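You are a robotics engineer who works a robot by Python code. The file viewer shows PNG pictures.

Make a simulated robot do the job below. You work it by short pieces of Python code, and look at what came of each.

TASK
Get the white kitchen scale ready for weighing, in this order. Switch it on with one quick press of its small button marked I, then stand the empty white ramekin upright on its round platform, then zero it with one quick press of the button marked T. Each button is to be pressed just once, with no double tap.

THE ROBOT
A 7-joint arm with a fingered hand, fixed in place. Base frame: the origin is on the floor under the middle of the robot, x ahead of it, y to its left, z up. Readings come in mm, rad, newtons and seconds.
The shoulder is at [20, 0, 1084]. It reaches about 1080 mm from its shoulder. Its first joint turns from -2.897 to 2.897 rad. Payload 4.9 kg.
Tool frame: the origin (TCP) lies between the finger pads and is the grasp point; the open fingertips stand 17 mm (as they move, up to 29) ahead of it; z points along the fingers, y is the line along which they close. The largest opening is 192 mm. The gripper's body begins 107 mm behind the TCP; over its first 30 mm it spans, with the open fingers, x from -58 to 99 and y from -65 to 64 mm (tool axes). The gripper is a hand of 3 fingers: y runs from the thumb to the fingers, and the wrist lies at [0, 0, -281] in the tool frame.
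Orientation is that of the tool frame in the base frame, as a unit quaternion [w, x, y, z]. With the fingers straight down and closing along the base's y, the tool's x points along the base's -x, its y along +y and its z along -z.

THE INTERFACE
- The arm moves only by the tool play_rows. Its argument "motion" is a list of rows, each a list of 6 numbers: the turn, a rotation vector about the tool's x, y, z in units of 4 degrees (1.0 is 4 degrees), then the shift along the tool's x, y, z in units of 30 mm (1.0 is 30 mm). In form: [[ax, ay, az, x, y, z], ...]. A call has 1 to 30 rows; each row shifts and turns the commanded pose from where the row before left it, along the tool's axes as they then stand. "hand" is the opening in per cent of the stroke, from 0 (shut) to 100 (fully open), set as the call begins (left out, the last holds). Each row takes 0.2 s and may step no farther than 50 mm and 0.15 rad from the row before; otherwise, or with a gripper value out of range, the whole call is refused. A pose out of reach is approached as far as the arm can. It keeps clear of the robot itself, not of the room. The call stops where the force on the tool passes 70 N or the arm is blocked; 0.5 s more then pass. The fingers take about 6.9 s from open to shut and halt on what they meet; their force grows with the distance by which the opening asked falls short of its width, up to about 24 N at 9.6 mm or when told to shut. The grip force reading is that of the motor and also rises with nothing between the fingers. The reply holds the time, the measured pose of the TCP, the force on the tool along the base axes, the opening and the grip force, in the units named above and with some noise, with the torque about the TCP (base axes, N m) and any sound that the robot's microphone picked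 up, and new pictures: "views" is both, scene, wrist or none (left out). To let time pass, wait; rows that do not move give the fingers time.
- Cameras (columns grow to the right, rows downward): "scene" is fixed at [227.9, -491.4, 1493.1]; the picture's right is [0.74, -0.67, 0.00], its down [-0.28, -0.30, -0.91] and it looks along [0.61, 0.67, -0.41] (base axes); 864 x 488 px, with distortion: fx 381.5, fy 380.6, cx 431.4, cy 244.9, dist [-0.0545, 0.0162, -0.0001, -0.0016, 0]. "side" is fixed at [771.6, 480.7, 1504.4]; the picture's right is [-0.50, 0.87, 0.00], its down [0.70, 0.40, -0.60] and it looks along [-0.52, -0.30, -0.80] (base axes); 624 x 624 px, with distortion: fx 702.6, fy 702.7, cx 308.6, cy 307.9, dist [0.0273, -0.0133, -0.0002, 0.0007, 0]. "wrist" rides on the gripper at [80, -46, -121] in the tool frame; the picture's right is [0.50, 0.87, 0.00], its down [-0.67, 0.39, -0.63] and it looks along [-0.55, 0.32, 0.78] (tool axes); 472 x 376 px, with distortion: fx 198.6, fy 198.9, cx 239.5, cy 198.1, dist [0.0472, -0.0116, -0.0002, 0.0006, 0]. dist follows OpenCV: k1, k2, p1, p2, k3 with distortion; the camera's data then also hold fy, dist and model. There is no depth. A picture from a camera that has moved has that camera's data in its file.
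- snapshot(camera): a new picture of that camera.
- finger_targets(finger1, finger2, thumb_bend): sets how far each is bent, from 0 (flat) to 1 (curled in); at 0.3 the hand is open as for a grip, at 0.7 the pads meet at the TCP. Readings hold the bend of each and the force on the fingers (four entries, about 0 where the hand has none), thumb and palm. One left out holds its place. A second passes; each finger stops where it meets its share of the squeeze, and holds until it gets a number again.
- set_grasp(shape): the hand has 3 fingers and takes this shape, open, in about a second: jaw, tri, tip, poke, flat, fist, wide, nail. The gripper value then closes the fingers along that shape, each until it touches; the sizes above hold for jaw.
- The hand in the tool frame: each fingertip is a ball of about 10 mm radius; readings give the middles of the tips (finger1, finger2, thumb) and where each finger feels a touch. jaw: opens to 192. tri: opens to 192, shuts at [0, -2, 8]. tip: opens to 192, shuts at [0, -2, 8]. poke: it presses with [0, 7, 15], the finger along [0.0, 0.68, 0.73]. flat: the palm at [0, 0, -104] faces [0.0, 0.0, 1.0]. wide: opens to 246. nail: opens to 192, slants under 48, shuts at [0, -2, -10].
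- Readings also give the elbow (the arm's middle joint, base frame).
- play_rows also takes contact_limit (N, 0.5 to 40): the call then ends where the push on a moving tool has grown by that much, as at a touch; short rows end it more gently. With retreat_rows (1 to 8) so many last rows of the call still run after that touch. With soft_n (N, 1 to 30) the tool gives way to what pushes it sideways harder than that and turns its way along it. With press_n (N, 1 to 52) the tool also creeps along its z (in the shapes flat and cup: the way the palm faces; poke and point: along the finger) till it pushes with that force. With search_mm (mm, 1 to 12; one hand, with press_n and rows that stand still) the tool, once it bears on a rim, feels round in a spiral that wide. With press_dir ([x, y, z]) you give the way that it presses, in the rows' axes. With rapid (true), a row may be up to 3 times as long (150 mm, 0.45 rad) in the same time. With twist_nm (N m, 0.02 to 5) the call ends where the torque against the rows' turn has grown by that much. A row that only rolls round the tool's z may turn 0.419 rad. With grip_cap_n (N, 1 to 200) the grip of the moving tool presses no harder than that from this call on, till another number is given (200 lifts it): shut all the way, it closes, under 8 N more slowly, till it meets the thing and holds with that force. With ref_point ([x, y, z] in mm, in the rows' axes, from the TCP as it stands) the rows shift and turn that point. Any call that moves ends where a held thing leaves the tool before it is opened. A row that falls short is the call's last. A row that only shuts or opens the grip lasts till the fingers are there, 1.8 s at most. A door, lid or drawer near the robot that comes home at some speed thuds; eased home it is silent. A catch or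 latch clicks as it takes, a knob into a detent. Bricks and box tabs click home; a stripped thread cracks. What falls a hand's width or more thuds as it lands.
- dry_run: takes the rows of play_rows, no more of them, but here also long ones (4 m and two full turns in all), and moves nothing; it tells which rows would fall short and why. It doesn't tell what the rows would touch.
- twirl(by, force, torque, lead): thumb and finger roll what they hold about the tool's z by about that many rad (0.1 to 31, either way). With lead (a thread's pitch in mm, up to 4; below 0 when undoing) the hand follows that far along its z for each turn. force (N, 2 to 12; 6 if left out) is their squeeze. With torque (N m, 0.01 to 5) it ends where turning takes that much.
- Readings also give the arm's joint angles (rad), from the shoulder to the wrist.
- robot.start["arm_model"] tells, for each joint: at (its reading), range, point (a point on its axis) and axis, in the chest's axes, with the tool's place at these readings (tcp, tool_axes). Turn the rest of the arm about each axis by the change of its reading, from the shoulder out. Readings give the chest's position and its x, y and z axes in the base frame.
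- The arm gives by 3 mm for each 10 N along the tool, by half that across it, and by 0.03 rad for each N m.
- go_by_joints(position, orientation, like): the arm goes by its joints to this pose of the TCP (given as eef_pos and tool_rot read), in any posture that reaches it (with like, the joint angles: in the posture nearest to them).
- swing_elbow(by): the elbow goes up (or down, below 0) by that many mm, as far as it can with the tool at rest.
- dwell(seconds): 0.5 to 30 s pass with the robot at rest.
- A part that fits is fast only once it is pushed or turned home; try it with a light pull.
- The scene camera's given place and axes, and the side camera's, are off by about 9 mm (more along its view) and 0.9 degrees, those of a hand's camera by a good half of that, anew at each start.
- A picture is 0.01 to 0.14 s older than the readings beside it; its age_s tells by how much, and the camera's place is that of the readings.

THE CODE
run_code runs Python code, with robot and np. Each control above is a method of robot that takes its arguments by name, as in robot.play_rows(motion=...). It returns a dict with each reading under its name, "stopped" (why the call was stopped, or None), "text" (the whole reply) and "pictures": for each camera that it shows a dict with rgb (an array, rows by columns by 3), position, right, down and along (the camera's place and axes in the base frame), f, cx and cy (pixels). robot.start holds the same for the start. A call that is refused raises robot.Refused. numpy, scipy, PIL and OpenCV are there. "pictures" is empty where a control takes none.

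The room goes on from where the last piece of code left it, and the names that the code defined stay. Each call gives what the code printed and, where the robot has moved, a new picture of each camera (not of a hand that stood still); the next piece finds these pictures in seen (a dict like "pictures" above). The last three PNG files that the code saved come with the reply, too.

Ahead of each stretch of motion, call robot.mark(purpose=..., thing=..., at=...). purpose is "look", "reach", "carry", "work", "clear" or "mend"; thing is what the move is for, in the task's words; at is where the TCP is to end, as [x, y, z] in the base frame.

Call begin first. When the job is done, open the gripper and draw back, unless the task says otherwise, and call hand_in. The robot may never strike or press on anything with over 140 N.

Request:
begin()

```text
The code runs in /workdir/runs/start0.
time: 0.0
eef_pos: [541.2, 95.9, 1003.0]
tool_rot: [0.0, 0.001, 1.0, 0.0]
force: [0.5, 0.0, -0.6]
torque: [0.0, -0.01, -0.02]
opening: 192.0
gripper_force: 0.0
shape: jaw
bend: [0.3, 0.3, 0.3]
finger forces: [0.0, 0.1, 0.0, 0.0, 0.1, 0.1]
fingertips: [[90.8, 52.0, 7.7], [-91.2, 52.6, 8.0], [-0.1, -105.5, 7.7]]
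joint angles: [-0.311, 0.129, 0.225, 1.634, 0.0, 1.154, -1.26]
elbow: [134.9, 37.2, 1421.5]
chest position: [0.3, -0.2, 1082.7]
chest axes: [[1.0, 0.0, -0.0001], [0.0, 1.0, 0.0], [0.0001, 0.0, 1.0]]
at 0 s; pictures: scene, wrist, side
```

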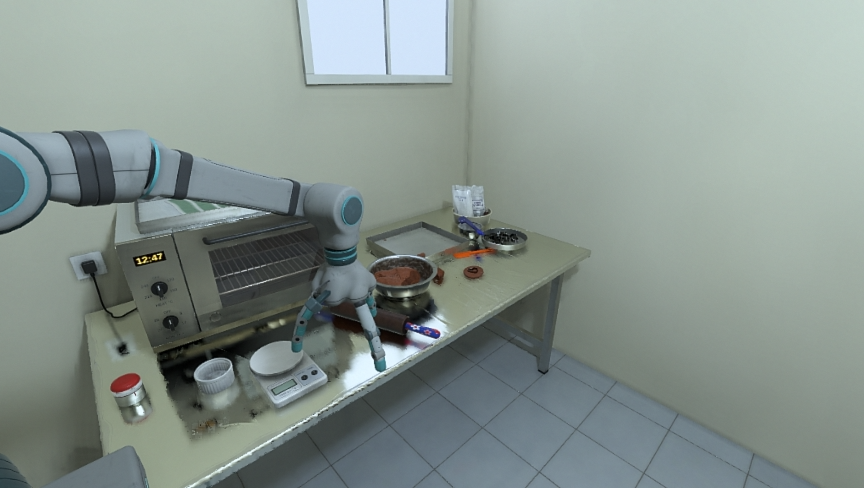

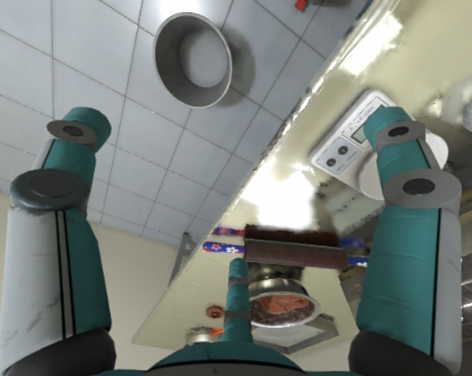

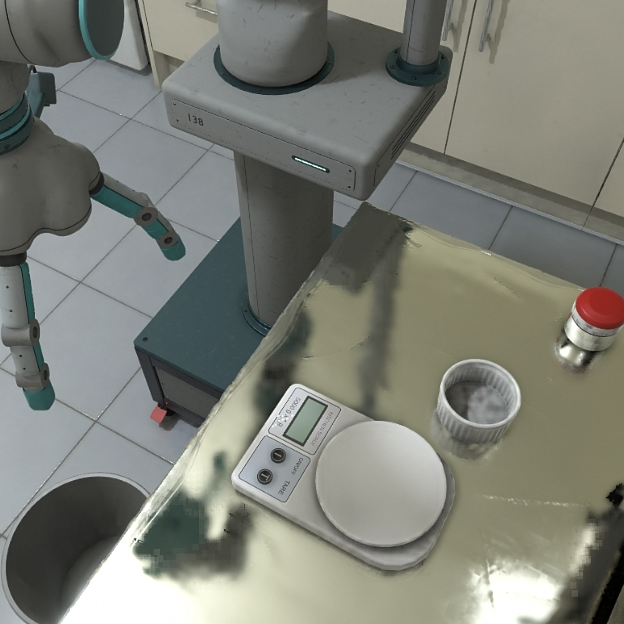

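```python
import cv2, json
from PIL import Image
S=robot.start
print({k:v for k,v in S.items() if k not in('pictures','text')})
for k,p in S['pictures'].items():
    print(k,{a:b for a,b in p.items() if a!='rgb'})
def crop(p,box,s,name):
    im=Image.fromarray(p['rgb'] if isinstance(p,dict) else p).crop(box); im=im.resize((im.width*s,im.height*s),Image.BICUBIC); im.save(name)
crop(S['pictures']['side'],(220,370,380,530),6,'a.png')
crop(S['pictures']['scene'],(180,320,350,420),6,'b.png')
crop(S['pictures']['wrist'],(290,70,472,220),6,'c.png')
```

```text
{'stopped': None, 'time': 0.0, 'eef_pos': [541.2, 95.9, 1003.0], 'tool_rot': [0.0, 0.001, 1.0, 0.0], 'force': [0.5, 0.0, -0.6], 'torque': [0.0, -0.01, -0.02], 'opening': 192.0, 'gripper_force': 0.0, 'shape': 'jaw', 'bend': [0.3, 0.3, 0.3], 'finger forces': [0.0, 0.1, 0.0, 0.0, 0.1, 0.1], 'fingertips': [[90.8, 52.0, 7.7], [-91.2, 52.6, 8.0], [-0.1, -105.5, 7.7]], 'joint angles': [-0.311, 0.129, 0.225, 1.634, 0.0, 1.154, -1.26], 'elbow': [134.9, 37.2, 1421.5], 'chest position': [0.3, -0.2, 1082.7], 'chest axes': [[1.0, 0.0, -0.0001], [0.0, 1.0, 0.0], [0.0001, 0.0, 1.0]], 'arm_model': {'at': [-0.31067, 0.1295, 0.22515, 1.63328, -0.00017, 1.15366, -1.26013], 'range': [[-2.86234, 2.86234], [-1.46608, 2.05949], [-0.45379, 1.65806], [0.03491, 2.56563], [-2.86234, 2.86234], [-2.00713, 2.00713], [-3.00197, 3.00197]], 'point': [[19.9, 0.0, -173.2], [19.9, -0.1, 0.2], [42.2, 7.1, 179.6], [137.3, 37.6, 335.5], [269.9, 80.2, 317.1], [540.2, 95.3, 201.1], [540.2, 95.3, 131.1]], 'axis': [[0.0001, 0.0, -1.0], [-0.3057, 0.9521, 0.0], [-0.3057, 0.9521, 0.0], [-0.3057, 0.9521, 0.0], [0.8706, 0.2795, -0.4049], [-0.3057, 0.9521, -0.0001], [0.0002, 0.0, -1.0]], 'slides': [False, False, False, False, False, False, False], 'tcp': [540.2, 95.3,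 -80.1], 'tool_axes': [[-1.0, 0.0, -0.0002], [0.0, 1.0, 0.0], [0.0002, 0.0, -1.0]]}}
scene {'position': array([ 227.9, -491.4, 1493.1]), 'right': array([ 0.7384, -0.6743,  0.    ]), 'down': array([-0.2784, -0.3048, -0.9108]), 'along': array([ 0.6142,  0.6726, -0.4128]), 'f': 381.5, 'cx': 431.4, 'cy': 244.9, 'fy': 380.6, 'dist': array([-0.0545,  0.0162, -0.0001, -0.0016,  0.    ]), 'model': 'radial', 'age_s': 0.101}
wrist {'position': array([ 460.8,   50. , 1125.2]), 'right': array([-4.993e-01,  8.664e-01,  3.000e-04]), 'down': array([0.6711, 0.3866, 0.6326]), 'along': array([ 0.548 ,  0.316 , -0.7745]), 'f': 198.6, 'cx': 239.5, 'cy': 198.1, 'fy': 198.9, 'dist': array([ 0.0472, -0.0116, -0.0002,  0.0006,  0.    ]), 'model': 'radial', 'age_s': 0.039}
side {'position': array([ 771.6,  480.7, 1504.4]), 'right': array([-0.498 ,  0.8672,  0.    ]), 'down': array([ 0.6964,  0.4   , -0.5958]), 'along': array([-0.5167, -0.2967, -0.8031]), 'f': 702.6, 'cx': 308.6, 'cy': 307.9, 'fy': 702.7, 'dist': array([ 0.0273, -0.0133, -0.0002,  0.0007,  0.    ]), 'model': 'radial', 'age_s': 0.082}
at 0 s; pictures: a.png, b.png, c.png
```

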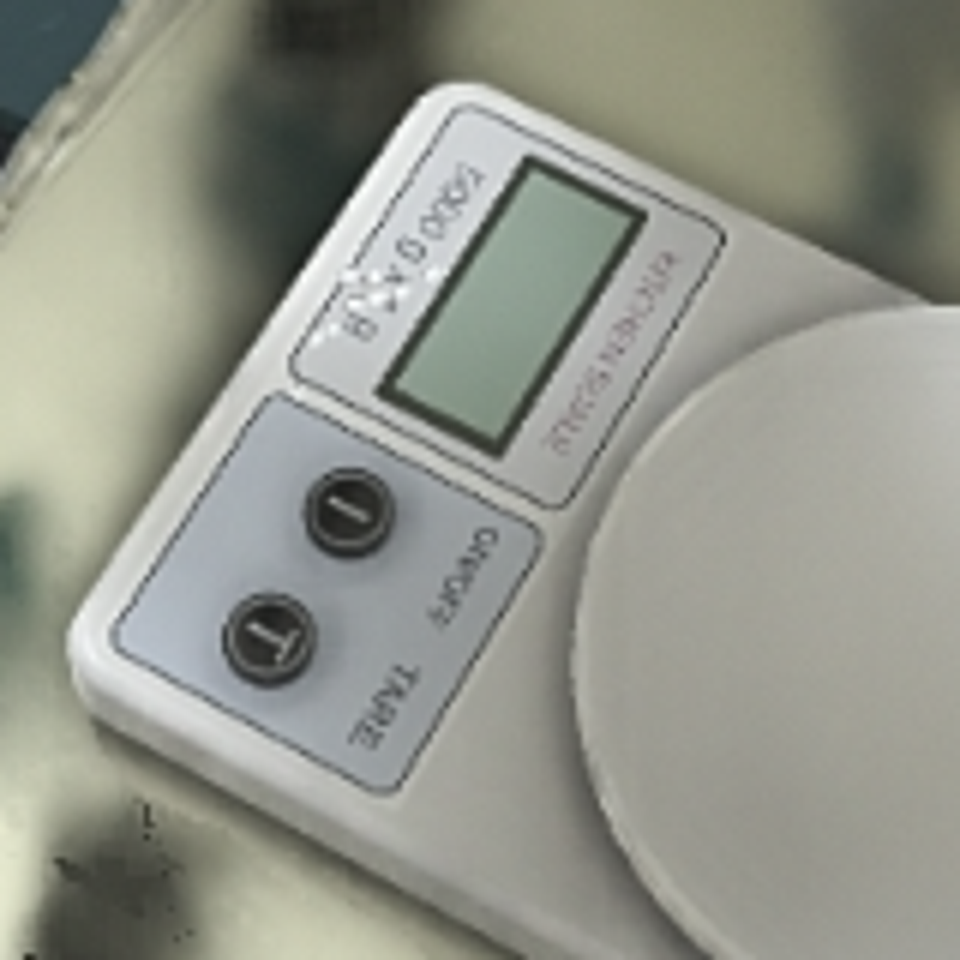

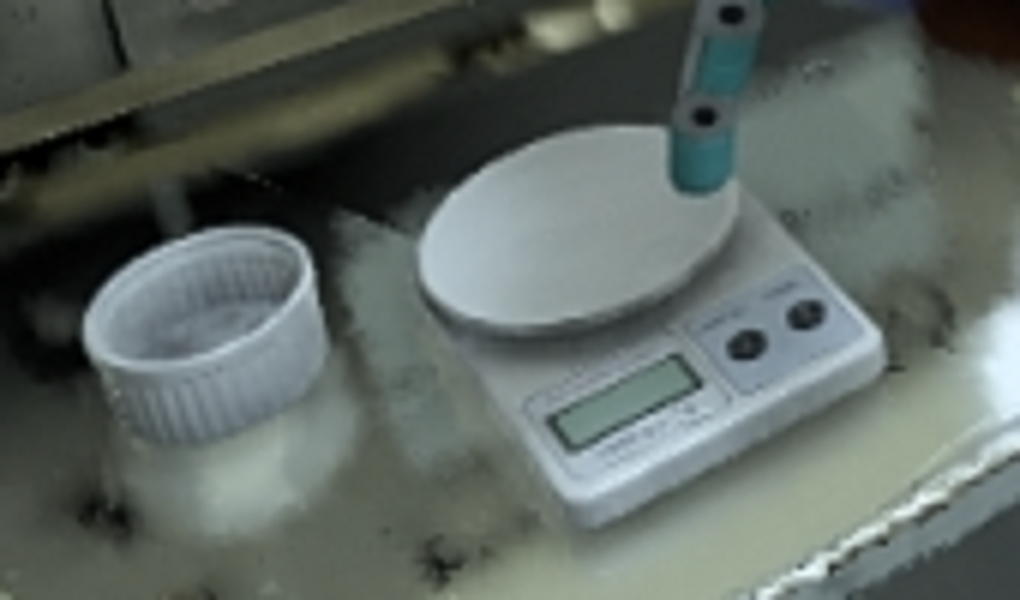

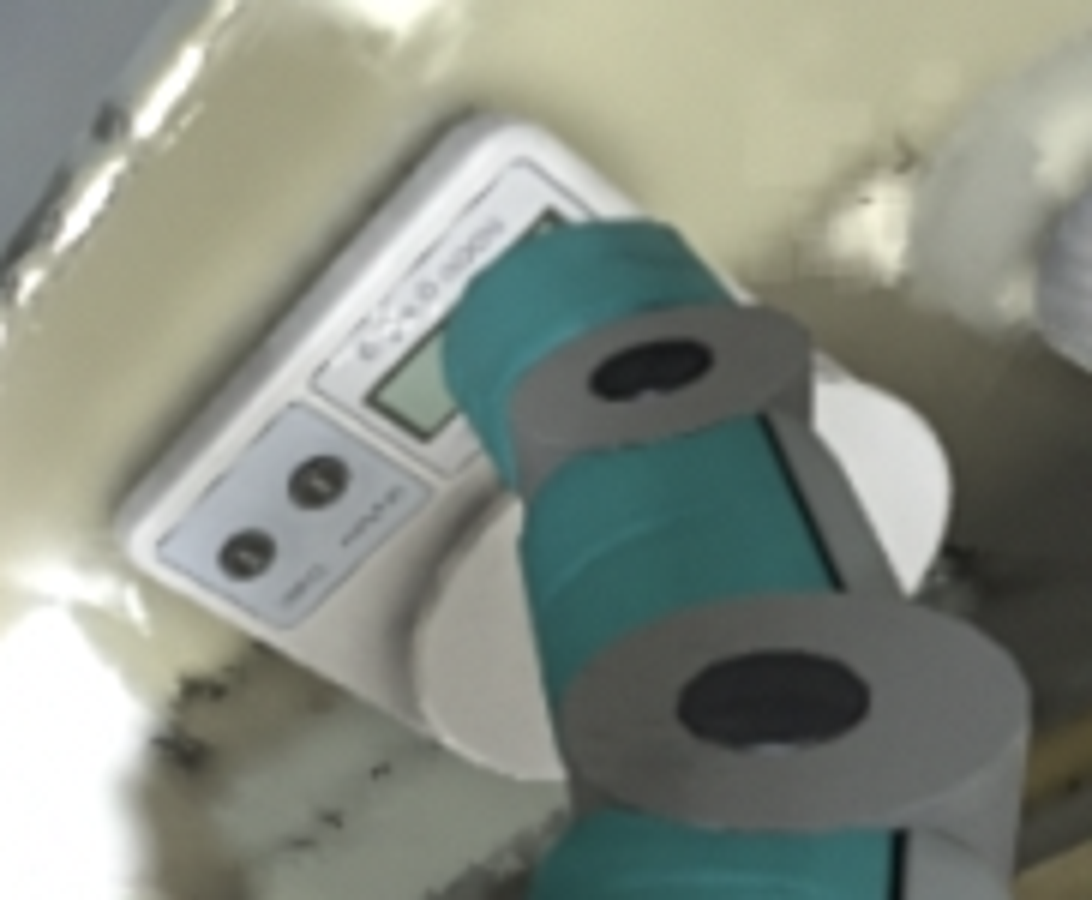

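```python
from scipy.spatial.transform import Rotation as Rot
from scipy.optimize import least_squares
np.set_printoptions(precision=2,suppress=True)
def K(p): return np.array([[p['f'],0,p['cx']],[0,p['fy'],p['cy']],[0,0,1]])
def Rc(p):
    M=np.array([p['right'],p['down'],p['along']]).T
    u,s,vt=np.linalg.svd(M); return u@vt
def ray(p,uv):
    x=cv2.undistortPoints(np.array([[uv]],float),K(p),np.array(p['dist'],float))[0,0]
    d=Rc(p)@np.array([x[0],x[1],1]); return np.array(p['position'],float),d/np.linalg.norm(d)
def proj(p,X):
    X=np.atleast_2d(np.array(X,float)); Y=(X-p['position'])@Rc(p)
    return cv2.projectPoints(Y,np.zeros(3),np.zeros(3),K(p),np.array(p['dist'],float))[0][:,0]
def tri(obs):
    A=np.zeros((3,3));b=np.zeros(3)
    for p,uv in obs:
        o,d=ray(p,uv);M=np.eye(3)-np.outer(d,d);A+=M;b+=M@o
    X=np.linalg.solve(A,b); return X,[proj(p,X)[0]-uv for p,uv in obs]
def onz(p,uv,z):
    o,d=ray(p,uv); return o+d*(z-o[2])/d[2]
P=S['pictures']
def c2(o,s,x,y): return np.array([o[0]+(x+.5)/s-.5,o[1]+(y+.5)/s-.5])
a=lambda x,y:c2((220,370),6,x,y); b=lambda x,y:c2((180,320),6,x,y); c=lambda x,y:c2((290,70),6,x,y)
pts={'I':dict(side=a(349,510),scene=b(746,344),wrist=c(319,482)),
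'T':dict(side=a(269,638),scene=b(806,313),wrist=c(247,553)),
'd1':dict(side=a(377,396),scene=b(703,387),wrist=c(365,402)),
'd2':dict(side=a(499,458),scene=b(679,351),wrist=c(425,443)),
'd3':dict(side=a(526,154),scene=b(569,453),wrist=c(551,208)),
'd4':dict(side=a(650,212),scene=b(545,418))}
for k,v in pts.items():
    print(k,*tri([(P[n],uv) for n,uv in v.items()]))
    for n1,n2 in(('side','scene'),('side','wrist')):
        if n2 in v: print('   ',n2,*tri([(P[n],v[n]) for n in (n1,n2)]))
avg={}
for n in P:
    avg[n]=np.mean([robot.snapshot(camera=n)['pictures'][n]['rgb'].astype(float) for i in range(4)],0).round().astype(np.uint8)
def qR(q): return Rot.from_quat([q[1],q[2],q[3],q[0]]).as_matrix()
R0=qR(S['tool_rot']); tips=np.array(S['eef_pos'])+np.array(S['fingertips'])@R0.T
print(tips)
for n in P: print(n,proj(P[n],tips))
crop(avg['side'],(0,150,220,430),4,'a.png')
crop(avg['scene'],(270,240,410,390),7,'b.png')
crop(avg['side'],(410,340,550,480),7,'c.png')
```

```text
I [499.45 288.19 781.91] [array([2.46, 1.55]), array([ 2.68, -4.07]), array([ 0.87, -7.1 ])]
    scene [493.07 284.42 774.63] [array([ 2.75, -1.82]), array([ 1.46, -0.01])]
    wrist [506.3  288.15 796.48] [array([-1.29,  0.89]), array([ 1.05, -0.39])]
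T [527.63 288.16 781.91] [array([2.29, 1.18]), array([ 2.56, -3.91]), array([ 0.75, -6.41])]
    scene [521.72 284.88 774.39] [array([ 2.92, -1.9 ]), array([ 1.48, -0.04])]
    wrist [533.71 288.28 795.49] [array([-1.24,  0.78]), array([ 0.89, -0.31])]
d1 [475.81 280.74 778.86] [array([3.1 , 1.77]), array([ 2.77, -4.44]), array([ 0.5 , -7.98])]
    scene [469.09 276.03 771.47] [array([ 2.77, -1.86]), array([1.55, 0.  ])]
    wrist [483.63 280.74 795.34] [array([-0.94,  0.7 ]), array([ 0.85, -0.34])]
d2 [476.12 306.48 779.66] [array([2.34, 1.83]), array([ 2.49, -4.09]), array([ 0.8 , -7.35])]
    scene [469.65 302.56 772.37] [array([ 2.23, -1.53]), array([1.22, 0.03])]
    wrist [483.35 306.16 794.65] [array([-1.27,  0.99]), array([ 1.17, -0.44])]
d3 [417.25 280.14 779.61] [array([3.51, 2.02]), array([ 2.95, -4.17]), array([ 0.98, -8.97])]
    scene [410.58 274.99 773.91] [array([ 2.53, -1.79]), array([1.57, 0.07])]
    wrist [426.56 279.59 796.29] [array([-0.89,  0.82]), array([ 1.12, -0.52])]
d4 [410.17 301.97 773.15] [array([ 1.93, -1.39]), array([1.17, 0.07])]
    scene [410.17 301.97 773.15] [array([ 1.93, -1.39]), array([1.17, 0.07])]
[[450.5  148.08 995.3 ]
 [632.51 148.32 995.  ]
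 [541.09  -9.6  995.3 ]]
scene [[300.59 340.92]
 [374.3  307.61]
 [382.13 359.92]]
wrist [[385.55 115.04]
 [239.   260.75]
 [ 90.83 114.74]]
side [[174.4  252.2 ]
 [ 42.32 397.53]
 [-16.65 251.98]]
at 0 s; pictures: a.png, b.png, c.png
```

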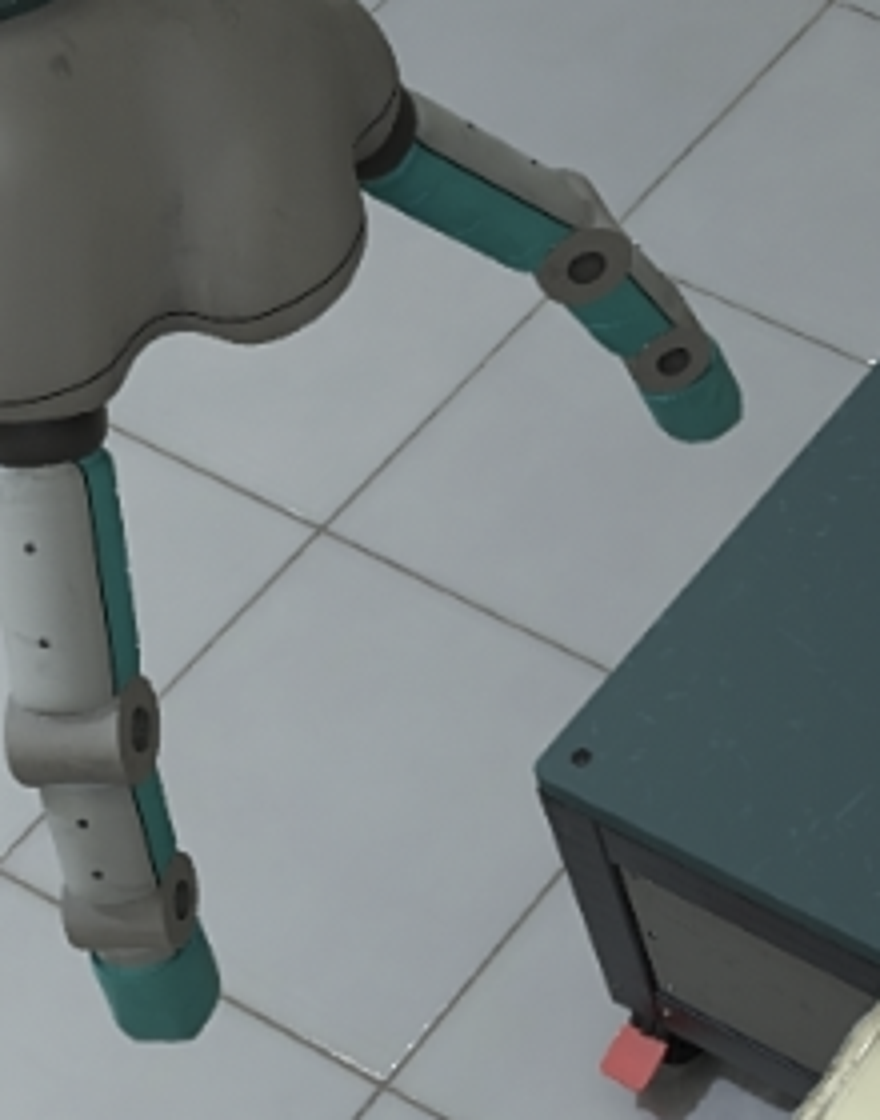

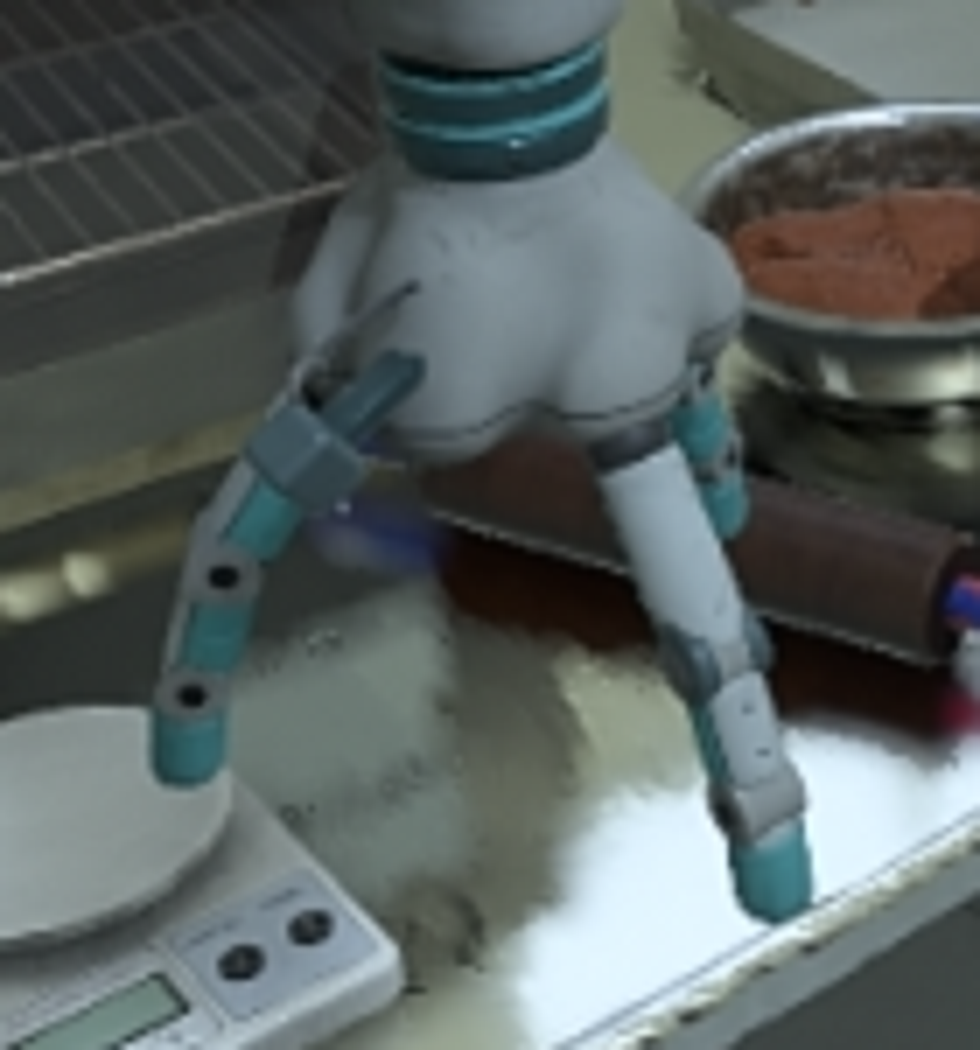

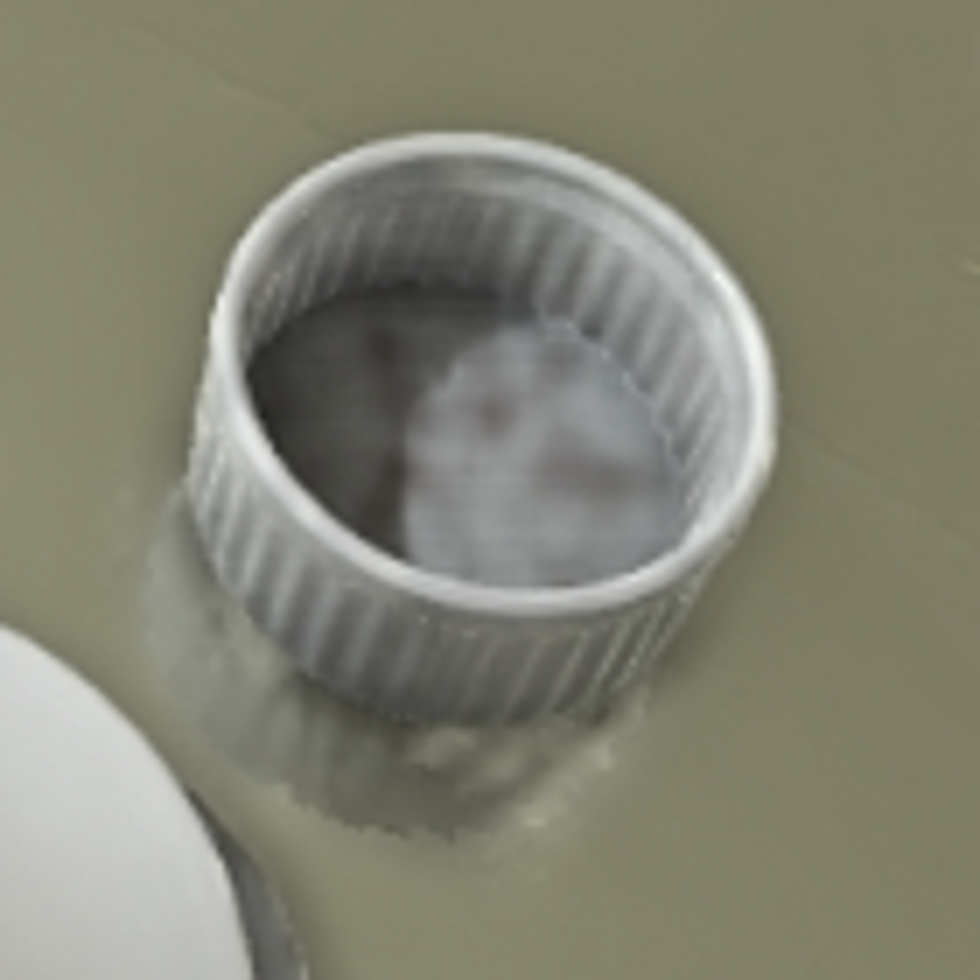

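```python
crop(avg['wrist'],(0,90,472,376),3,'a.png')
crop(avg['scene'],(80,180,480,470),3,'b.png')
crop(avg['side'],(290,400,480,590),5,'c.png')
```

```text
at 0 s; pictures: a.png, b.png, c.png
```

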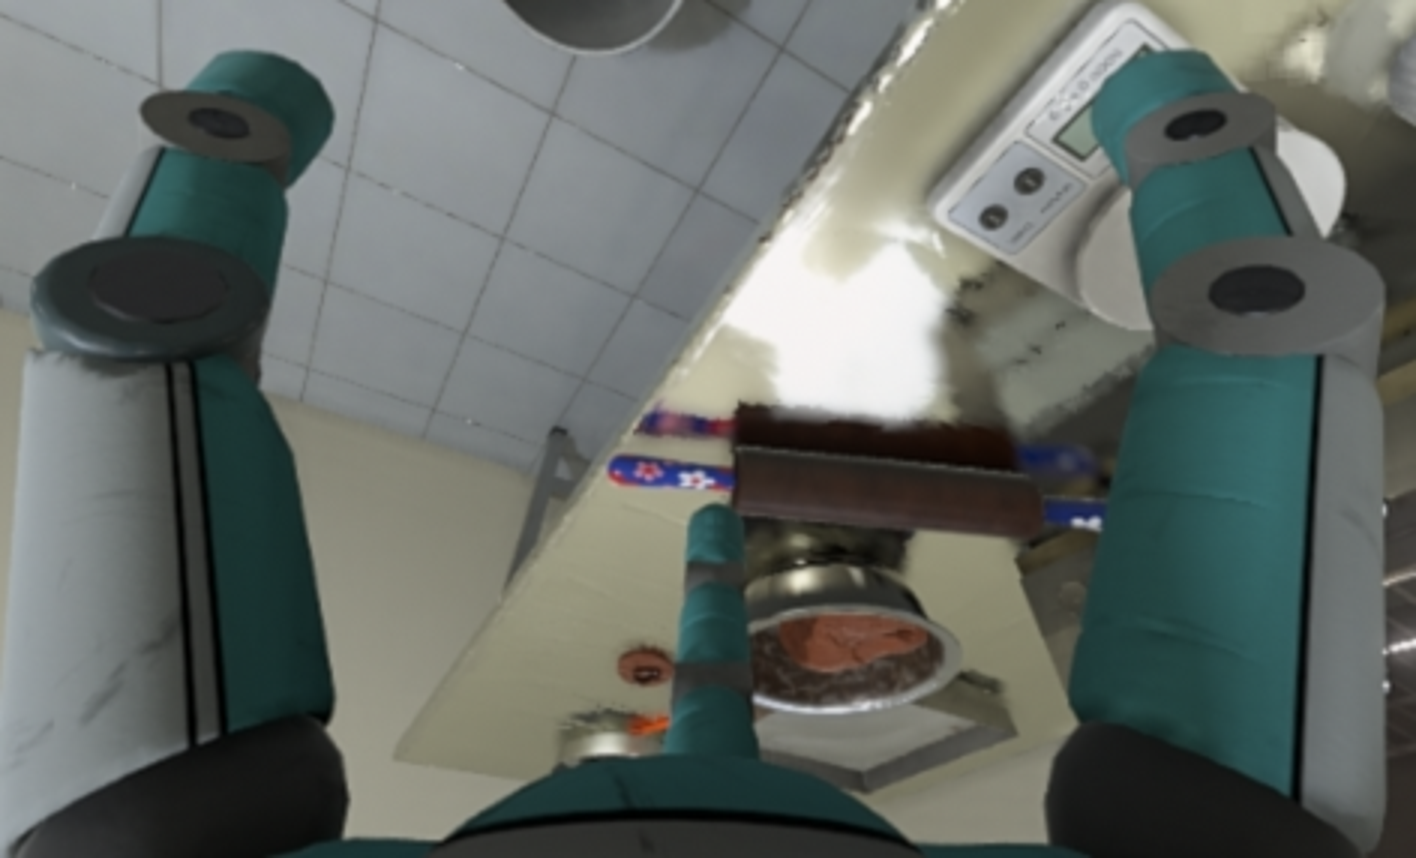

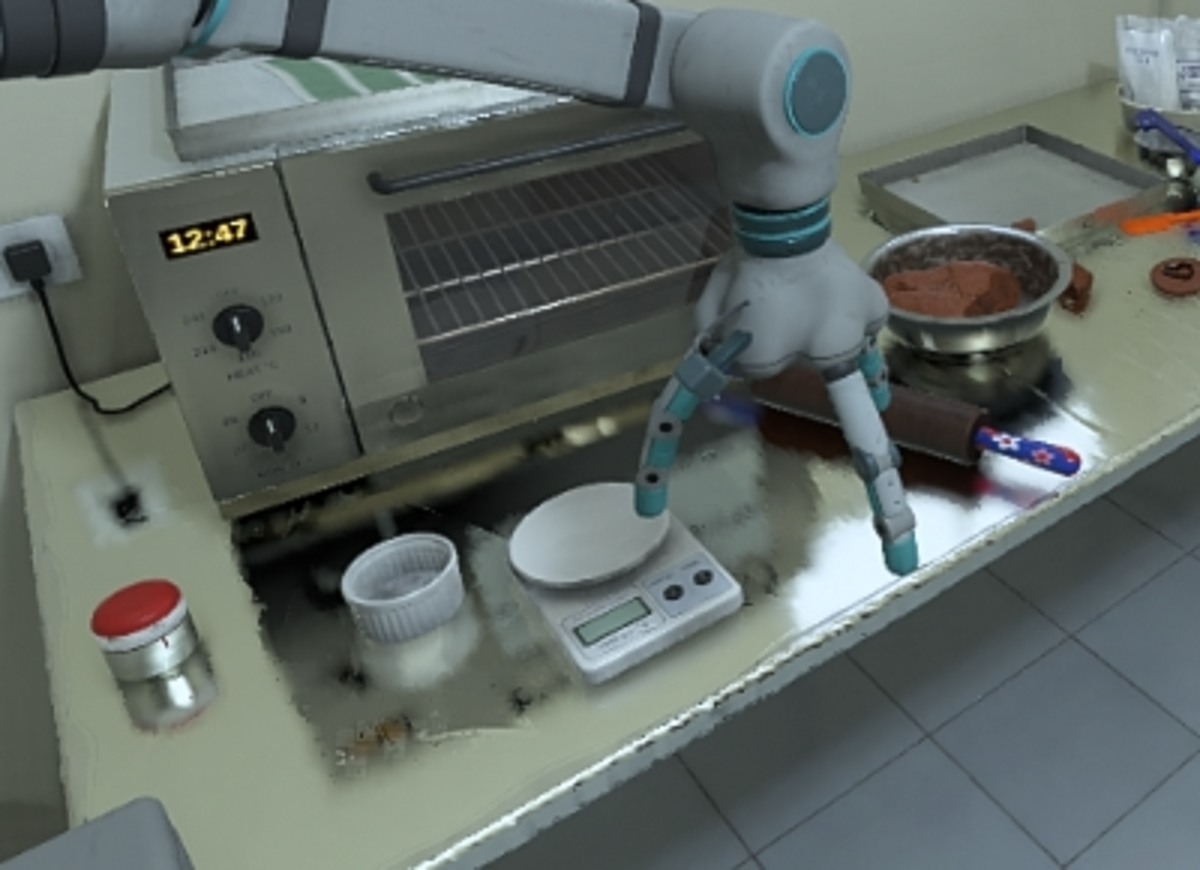

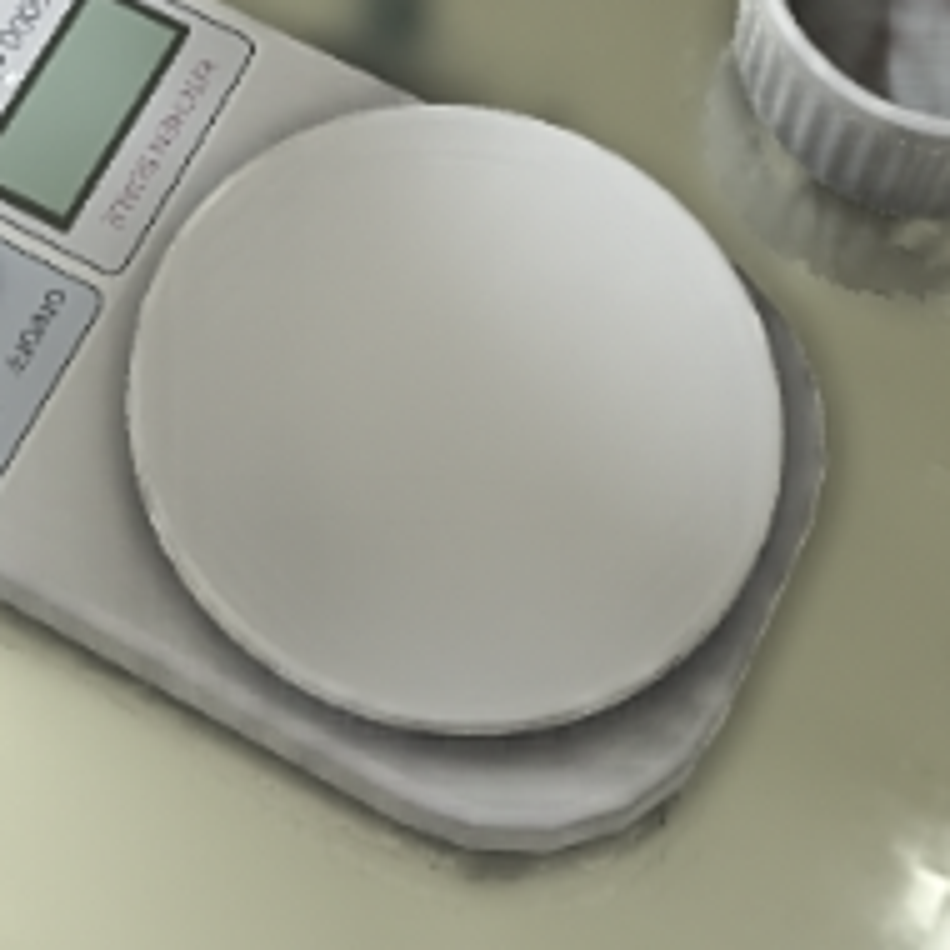

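```python
w3=lambda x,y:c2((0,90),3,x,y); s7=lambda x,y:c2((270,240),7,x,y); d4=lambda x,y:c2((0,150),4,x,y); s3=lambda x,y:c2((80,180),3,x,y)
names=['scene','side','wrist']
def corr(p,v):
    q=dict(p); R=Rc(p); q['position']=p['position']+R@v[:3]; R2=R@Rot.from_rotvec(np.radians(v[3:])).as_matrix()
    q['right'],q['down'],q['along']=R2.T; return q
obs=[]  # cam name, pic, point key or xyz, uv, sigma
for k,v in pts.items():
    for n,uv in v.items(): obs.append((n,P[n],k,uv,.4))
obs+=[('side',P['side'],tips[0],d4(696,403),1.5),('side',P['side'],tips[1],d4(160,992),1.5),
('scene',P['scene'],tips[0],s7(188,755),.8),('scene',P['scene'],tips[1],s7(717,512),1),('scene',P['scene'],tips[2],s7(774,888),.8),
('wrist',P['wrist'],tips[0],w3(1155,105),4),('wrist',P['wrist'],tips[1],w3(714,530),1.5),('wrist',P['wrist'],tips[2],w3(274,105),4),
('wrist',P['wrist'],'h1',w3(1195,124),.7),('scene',P['scene'],'h1',s7(191,695),.4),
('wrist',P['wrist'],'h2',w3(1256,289),.7),('scene',P['scene'],'h2',s7(223,576),.4),
('wrist',P['wrist'],'donut',w3(646,669),1),('scene',P['scene'],'donut',s3(1180,272),1),
('wrist',P['wrist'],'corner',w3(394,757),1),('scene',P['scene'],'corner',np.array([591,251]),1),
('wrist',P['wrist'],'tray',w3(866,792),1),('scene',P['scene'],'tray',s3(1027,125),1),
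('wrist',P['wrist'],'tray2',w3(1017,734),1),('scene',P['scene'],'tray2',s3(859,174),1),
]
def BA(obs,extra=None,verbose=True):
    keys=sorted({o[2] for o in obs if isinstance(o[2],str)})
    X0=[tri([(o[1],o[3]) for o in obs if isinstance(o[2],str) and o[2]==k])[0] for k in keys]
    sg={'scene':[5,5,8,.55,.55,.55],'side':[5,5,8,.55,.55,.55],'wrist':[3,3,4,.35,.35,.35]}
    def un(x): return {n:x[6*i:6*i+6] for i,n in enumerate(names)},dict(zip(keys,x[18:].reshape(-1,3)))
    def f(x):
        C,X=un(x); r=[]
        for n,p,k,uv,s in obs: r+=list((proj(corr(p,C[n]),X[k] if isinstance(k,str) else k)[0]-uv)/s)
        for n in names: r+=list(C[n]/sg[n])
        r+=[(X['I'][2]-X['T'][2])/.3,(X['d1'][2]-X['d3'][2])/.3]
        if extra: r+=extra(C,X)
        return np.array(r)
    s=least_squares(f,np.r_[np.zeros(18),np.ravel(X0)],loss='soft_l1',f_scale=2,diff_step=None)
    C,X=un(s.x); sd=np.sqrt(np.diag(np.linalg.inv(s.jac.T@s.jac))); _,SD=un(sd)
    if verbose:
        print(C)
        for k in keys: print(k,X[k],SD[k])
        print([(o[0],o[2] if isinstance(o[2],str) else 'tip',r) for o,r in zip(obs,s.fun[:2*len(obs)].reshape(-1,2)) if abs(r).max()>1.2])
    return C,X
C,X=BA(obs)
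r7=lambda x,y:c2((410,340),7,x,y); p5=lambda x,y:c2((290,400),5,x,y)
rim={'side':[r7(*u) for u in[(450,131),(570,153),(690,230),(760,335),(776,420),(745,515),(660,592),(540,616),(420,595),(300,520),(222,410),(213,320),(255,220),(340,155)]],
'scene':[b(*u) for u in[(83,330),(110,278),(170,240),(245,225),(298,240),(315,275),(290,322),(230,360),(160,376),(105,365)]]}
plat={'side':[p5(*u) for u in[(450,103),(600,140),(730,260),(783,430),(735,605),(620,700),(480,729),(320,690),(190,570),(127,400),(170,235),(300,130)]],
'scene':[b(*u) for u in[(418,260),(445,195),(520,146),(610,124),(738,205),(700,265),(620,312),(520,327),(445,305)]]}
def circ(data,x0):
    def f(x): return [np.linalg.norm(onz(p,uv,x[2])[:2]-x[:2])-x[3] for p,us in data for uv in us]
    s=least_squares(f,x0); return s.x,np.std(s.fun)
Q={n:corr(P[n],C[n]) for n in names}
print('rim',circ([(Q[n],u) for n,u in rim.items()],[330,440,800,45]))
print('plat',circ([(Q[n],u) for n,u in plat.items()],[470,400,800,70]))
```

```text
{'scene': array([ 1.15,  0.87, 12.21,  0.68,  0.17,  0.12]), 'side': array([-1.3 ,  0.5 ,  3.52, -0.1 ,  0.18,  0.24]), 'wrist': array([ 1.17, -4.41, -1.08,  0.32, -0.07, -0.25])}
I [502.41 287.73 788.27] [1.25 1.71 2.21]
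T [530.33 287.87 788.23] [1.25 1.68 2.21]
corner [1863.59  188.96  755.95] [28.77  8.99 11.23]
d1 [479.41 280.12 786.87] [1.24 1.71 2.3 ]
d2 [479.34 305.85 786.46] [1.29 1.83 2.35]
d3 [421.51 279.25 786.95] [1.34 1.81 2.31]
d4 [421.03 305.71 786.9 ] [1.45 1.96 2.51]
donut [1290.49  412.94  769.15] [20.13 12.5  11.1 ]
h1 [ 450.1   136.16 1022.67] [1.08 2.75 2.72]
h2 [ 461.77  128.34 1061.16] [1.41 4.83 3.54]
tray [1471.32  934.1   798.56] [38.8  38.25 17.01]
tray2 [1125.66  936.54  801.32] [32.7  46.66 19.75]
[('scene', 'd1', array([ 0.43, -1.62]))]
rim (array([331.6 , 451.25, 806.43,  45.51]), np.float64(1.5345794898651155))
plat (array([477.48, 398.95, 800.76,  69.19]), np.float64(0.9268296507542978))
at 0 s; pictures: none, as the robot has not moved
```

```python
def show(r):
    print({k:v for k,v in r.items() if k not in('pictures','text','chest position','chest axes','arm_model')})
def rows_from(poses,p,R):
    rows=[]
    for p2,R2 in poses:
        rows.append(list(np.degrees(Rot.from_matrix(R.T@R2).as_rotvec())/4)+list(R.T@(p2-p)/30)); p,R=p2,R2
    return [[float(x) for x in r] for r in rows]
def path(p,R,ctrl,R2,n):
    # Bezier through control points, eased by arc length
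    cp=np.array([p]+list(ctrl),float); from scipy.special import comb
    t=np.linspace(0,1,400); m=len(cp)-1
    B=sum(comb(m,i)*(t**i*(1-t)**(m-i))[:,None]*cp[i] for i in range(m+1))
    L=np.r_[0,np.cumsum(np.linalg.norm(np.diff(B,axis=0),axis=1))]
    u=np.arange(1,n+1)/n; s=.8*(3*u**2-2*u**3)+.2*u
    rv=Rot.from_matrix(R.T@R2).as_rotvec()
    return [(np.array([np.interp(si*L[-1],L,B[:,j]) for j in range(3)]),R@Rot.from_rotvec(rv*si).as_matrix()) for si in s]
Rd=np.array([[-1.,0,0],[0,1,0],[0,0,-1]])
robot.mark(purpose='reach',thing='button marked I',at=[502,287,835])
r=robot.set_grasp(shape='poke'); show(r)
```

```text
{'stopped': None, 'time': 1.6, 'eef_pos': [541.3, 95.9, 1003.1], 'tool_rot': [0.0, 0.001, 1.0, 0.0], 'force': [0.3, 0.4, -0.2], 'torque': [0.0, -0.03, 0.02], 'opening': 0.0, 'gripper_force': 0.0, 'shape': 'poke', 'bend': [0.76, 0.77, 0.92], 'finger forces': [0.0, 0.0, 0.0, 0.1, 0.0, 0.0], 'fingertips': [[22.4, 13.4, -35.6], [-23.6, 12.7, -36.8], [-0.1, 3.2, 6.9]], 'joint angles': [-0.311, 0.129, 0.225, 1.634, 0.0, 1.154, -1.26], 'elbow': [134.9, 37.2, 1421.5]}
at 2 s; pictures: scene, wrist, side
```

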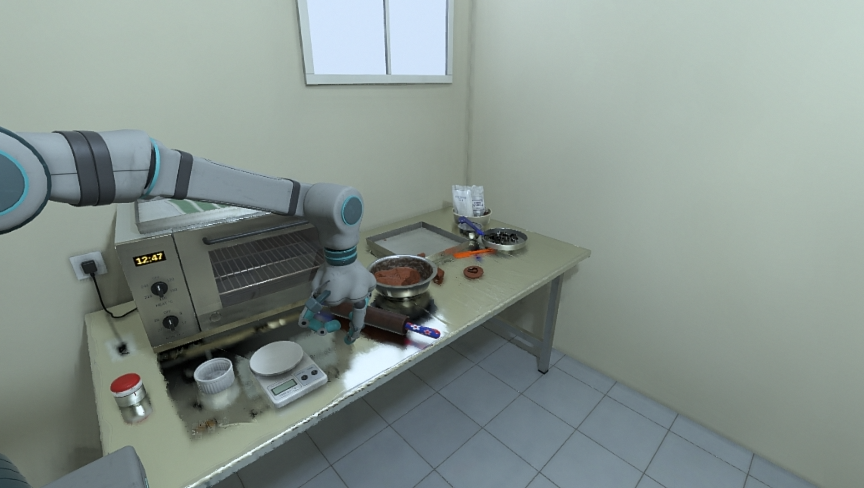

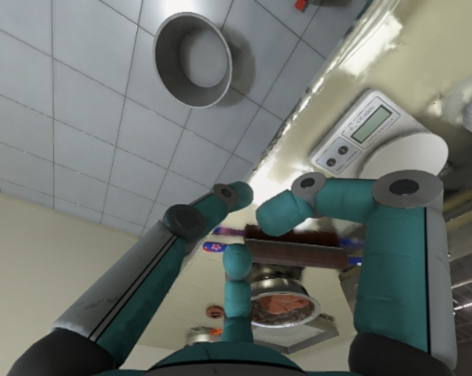

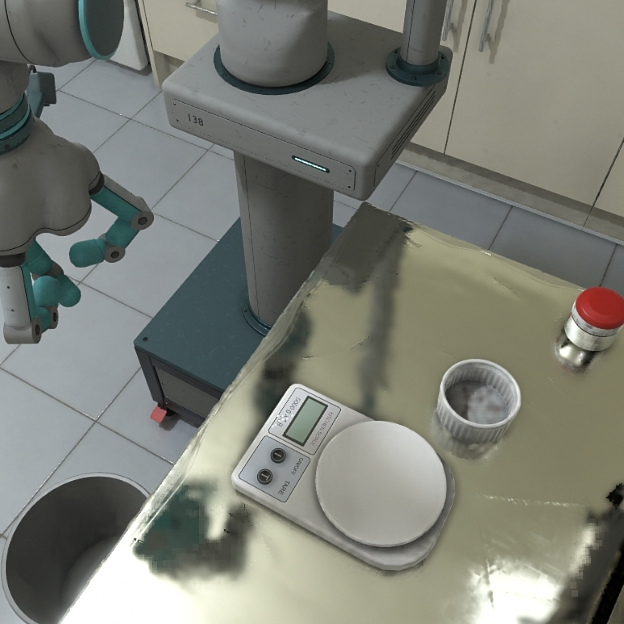

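```python
P1=dict(seen)
r=robot.snapshot(camera='wrist'); print(r['fingertips'])
cur=np.array([541.2,95.9,1003.0]); Rcur=qR(r['tool_rot'])
goal=np.array([502.4,284.6,832.])
rows=rows_from(path(cur,Rcur,[[510,260,940],goal],Rd,11),cur,Rcur)
print(robot.dry_run(motion=rows)['text'])
robot.mark(purpose='reach',thing='button marked I',at=goal.tolist())
r=robot.play_rows(motion=rows); show(r)
```

```text
Traceback (most recent call last):
  File "code6", line 3, in <module>
    r=robot.snapshot(camera='wrist'); print(r['fingertips'])
                                            ~^^^^^^^^^^^^^^
KeyError: 'fingertips'
at 2 s; pictures: none, as the robot has not moved
```

```python
cur=np.array([541.2,95.9,1003.0]); Rcur=qR(S['tool_rot'])
goal=np.array([502.4,284.6,832.])
rows=rows_from(path(cur,Rcur,[[510,260,940],goal],Rd,11),cur,Rcur)
print(robot.dry_run(motion=rows)['text'])
robot.mark(purpose='reach',thing='button marked I',at=goal.tolist())
r=robot.play_rows(motion=rows); show(r)
```

```text
every row is in reach
fingertips at the last pose, as now bent (base frame): [[478.0, 297.0, 869.0], [524.0, 297.0, 870.0], [501.0, 287.0, 826.0]]
{'stopped': None, 'time': 4.2, 'eef_pos': [502.8, 285.8, 831.8], 'tool_rot': [0.0, 0.001, 1.0, 0.0], 'force': [-0.7, 0.5, -0.3], 'torque': [0.01, -0.03, 0.01], 'opening': 0.0, 'gripper_force': 0.1, 'shape': 'poke', 'bend': [0.77, 0.77, 0.91], 'finger forces': [0.0, 0.1, 0.1, 0.0, 0.1, 0.0], 'fingertips': [[25.3, 13.7, -39.6], [-25.4, 14.4, -38.9], [-0.7, -0.1, 7.1]], 'joint angles': [-0.656, 0.365, 0.358, 1.573, -0.002, 0.848, -0.913], 'elbow': [192.4, 129.7, 1363.0], "joints allow a turn about the tool's z of": [3.84, -2.094]}
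at 4 s; pictures: scene, wrist, side
```

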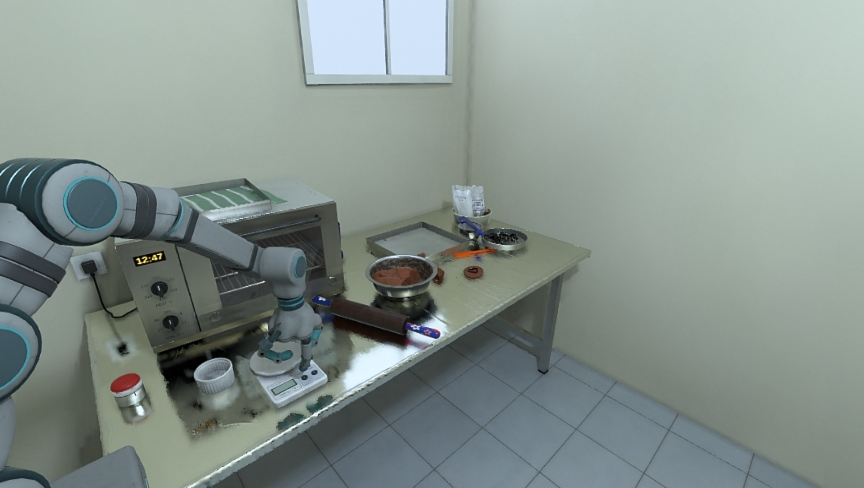

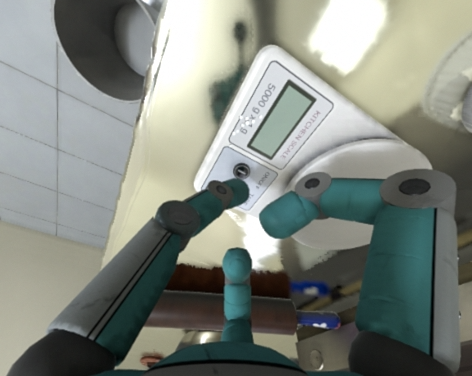

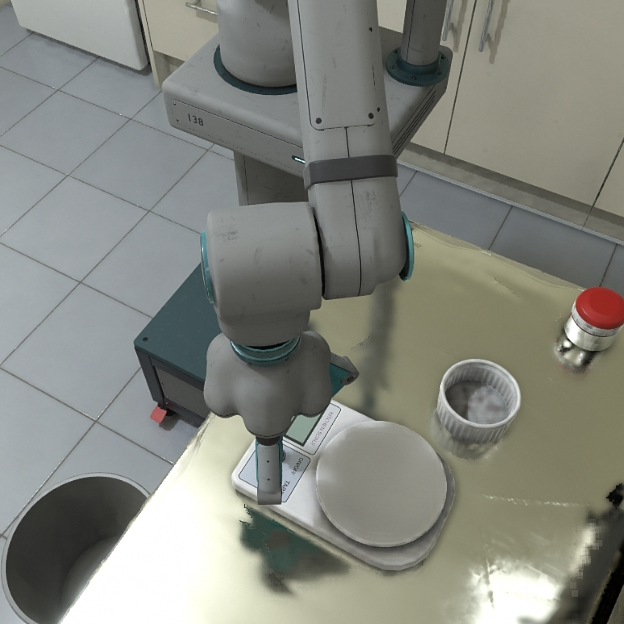

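```python
P2=dict(seen); r2=r
def avgpic(n,k=4): return np.mean([robot.snapshot(camera=n)['pictures'][n]['rgb'].astype(float) for i in range(k)],0).round().astype(np.uint8)
A2={n:avgpic(n) for n in names}
print(P2['wrist']['position'],P2['wrist']['along'])
crop(A2['wrist'],(180,40,360,220),6,'a.png')
crop(A2['scene'],(240,320,340,420),10,'b.png')
crop(P1['wrist'],(300,80,420,200),8,'c.png')
q=corr(P2['wrist'],C['wrist'])
for k in ['I','T','d1','d2','d3','d4']: print(k,(proj(q,X[k])[0]-(180,40)+.5)*6)
```

```text
[421.2 239.2 952.8] [ 0.55  0.32 -0.78]
I [364.02 794.75]
T [282.34 916.78]
d1 [398.46 649.42]
d2 [542.1  727.53]
d3 [648.13 243.89]
d4 [818.02 362.83]
at 4 s; pictures: a.png, b.png, c.png
```

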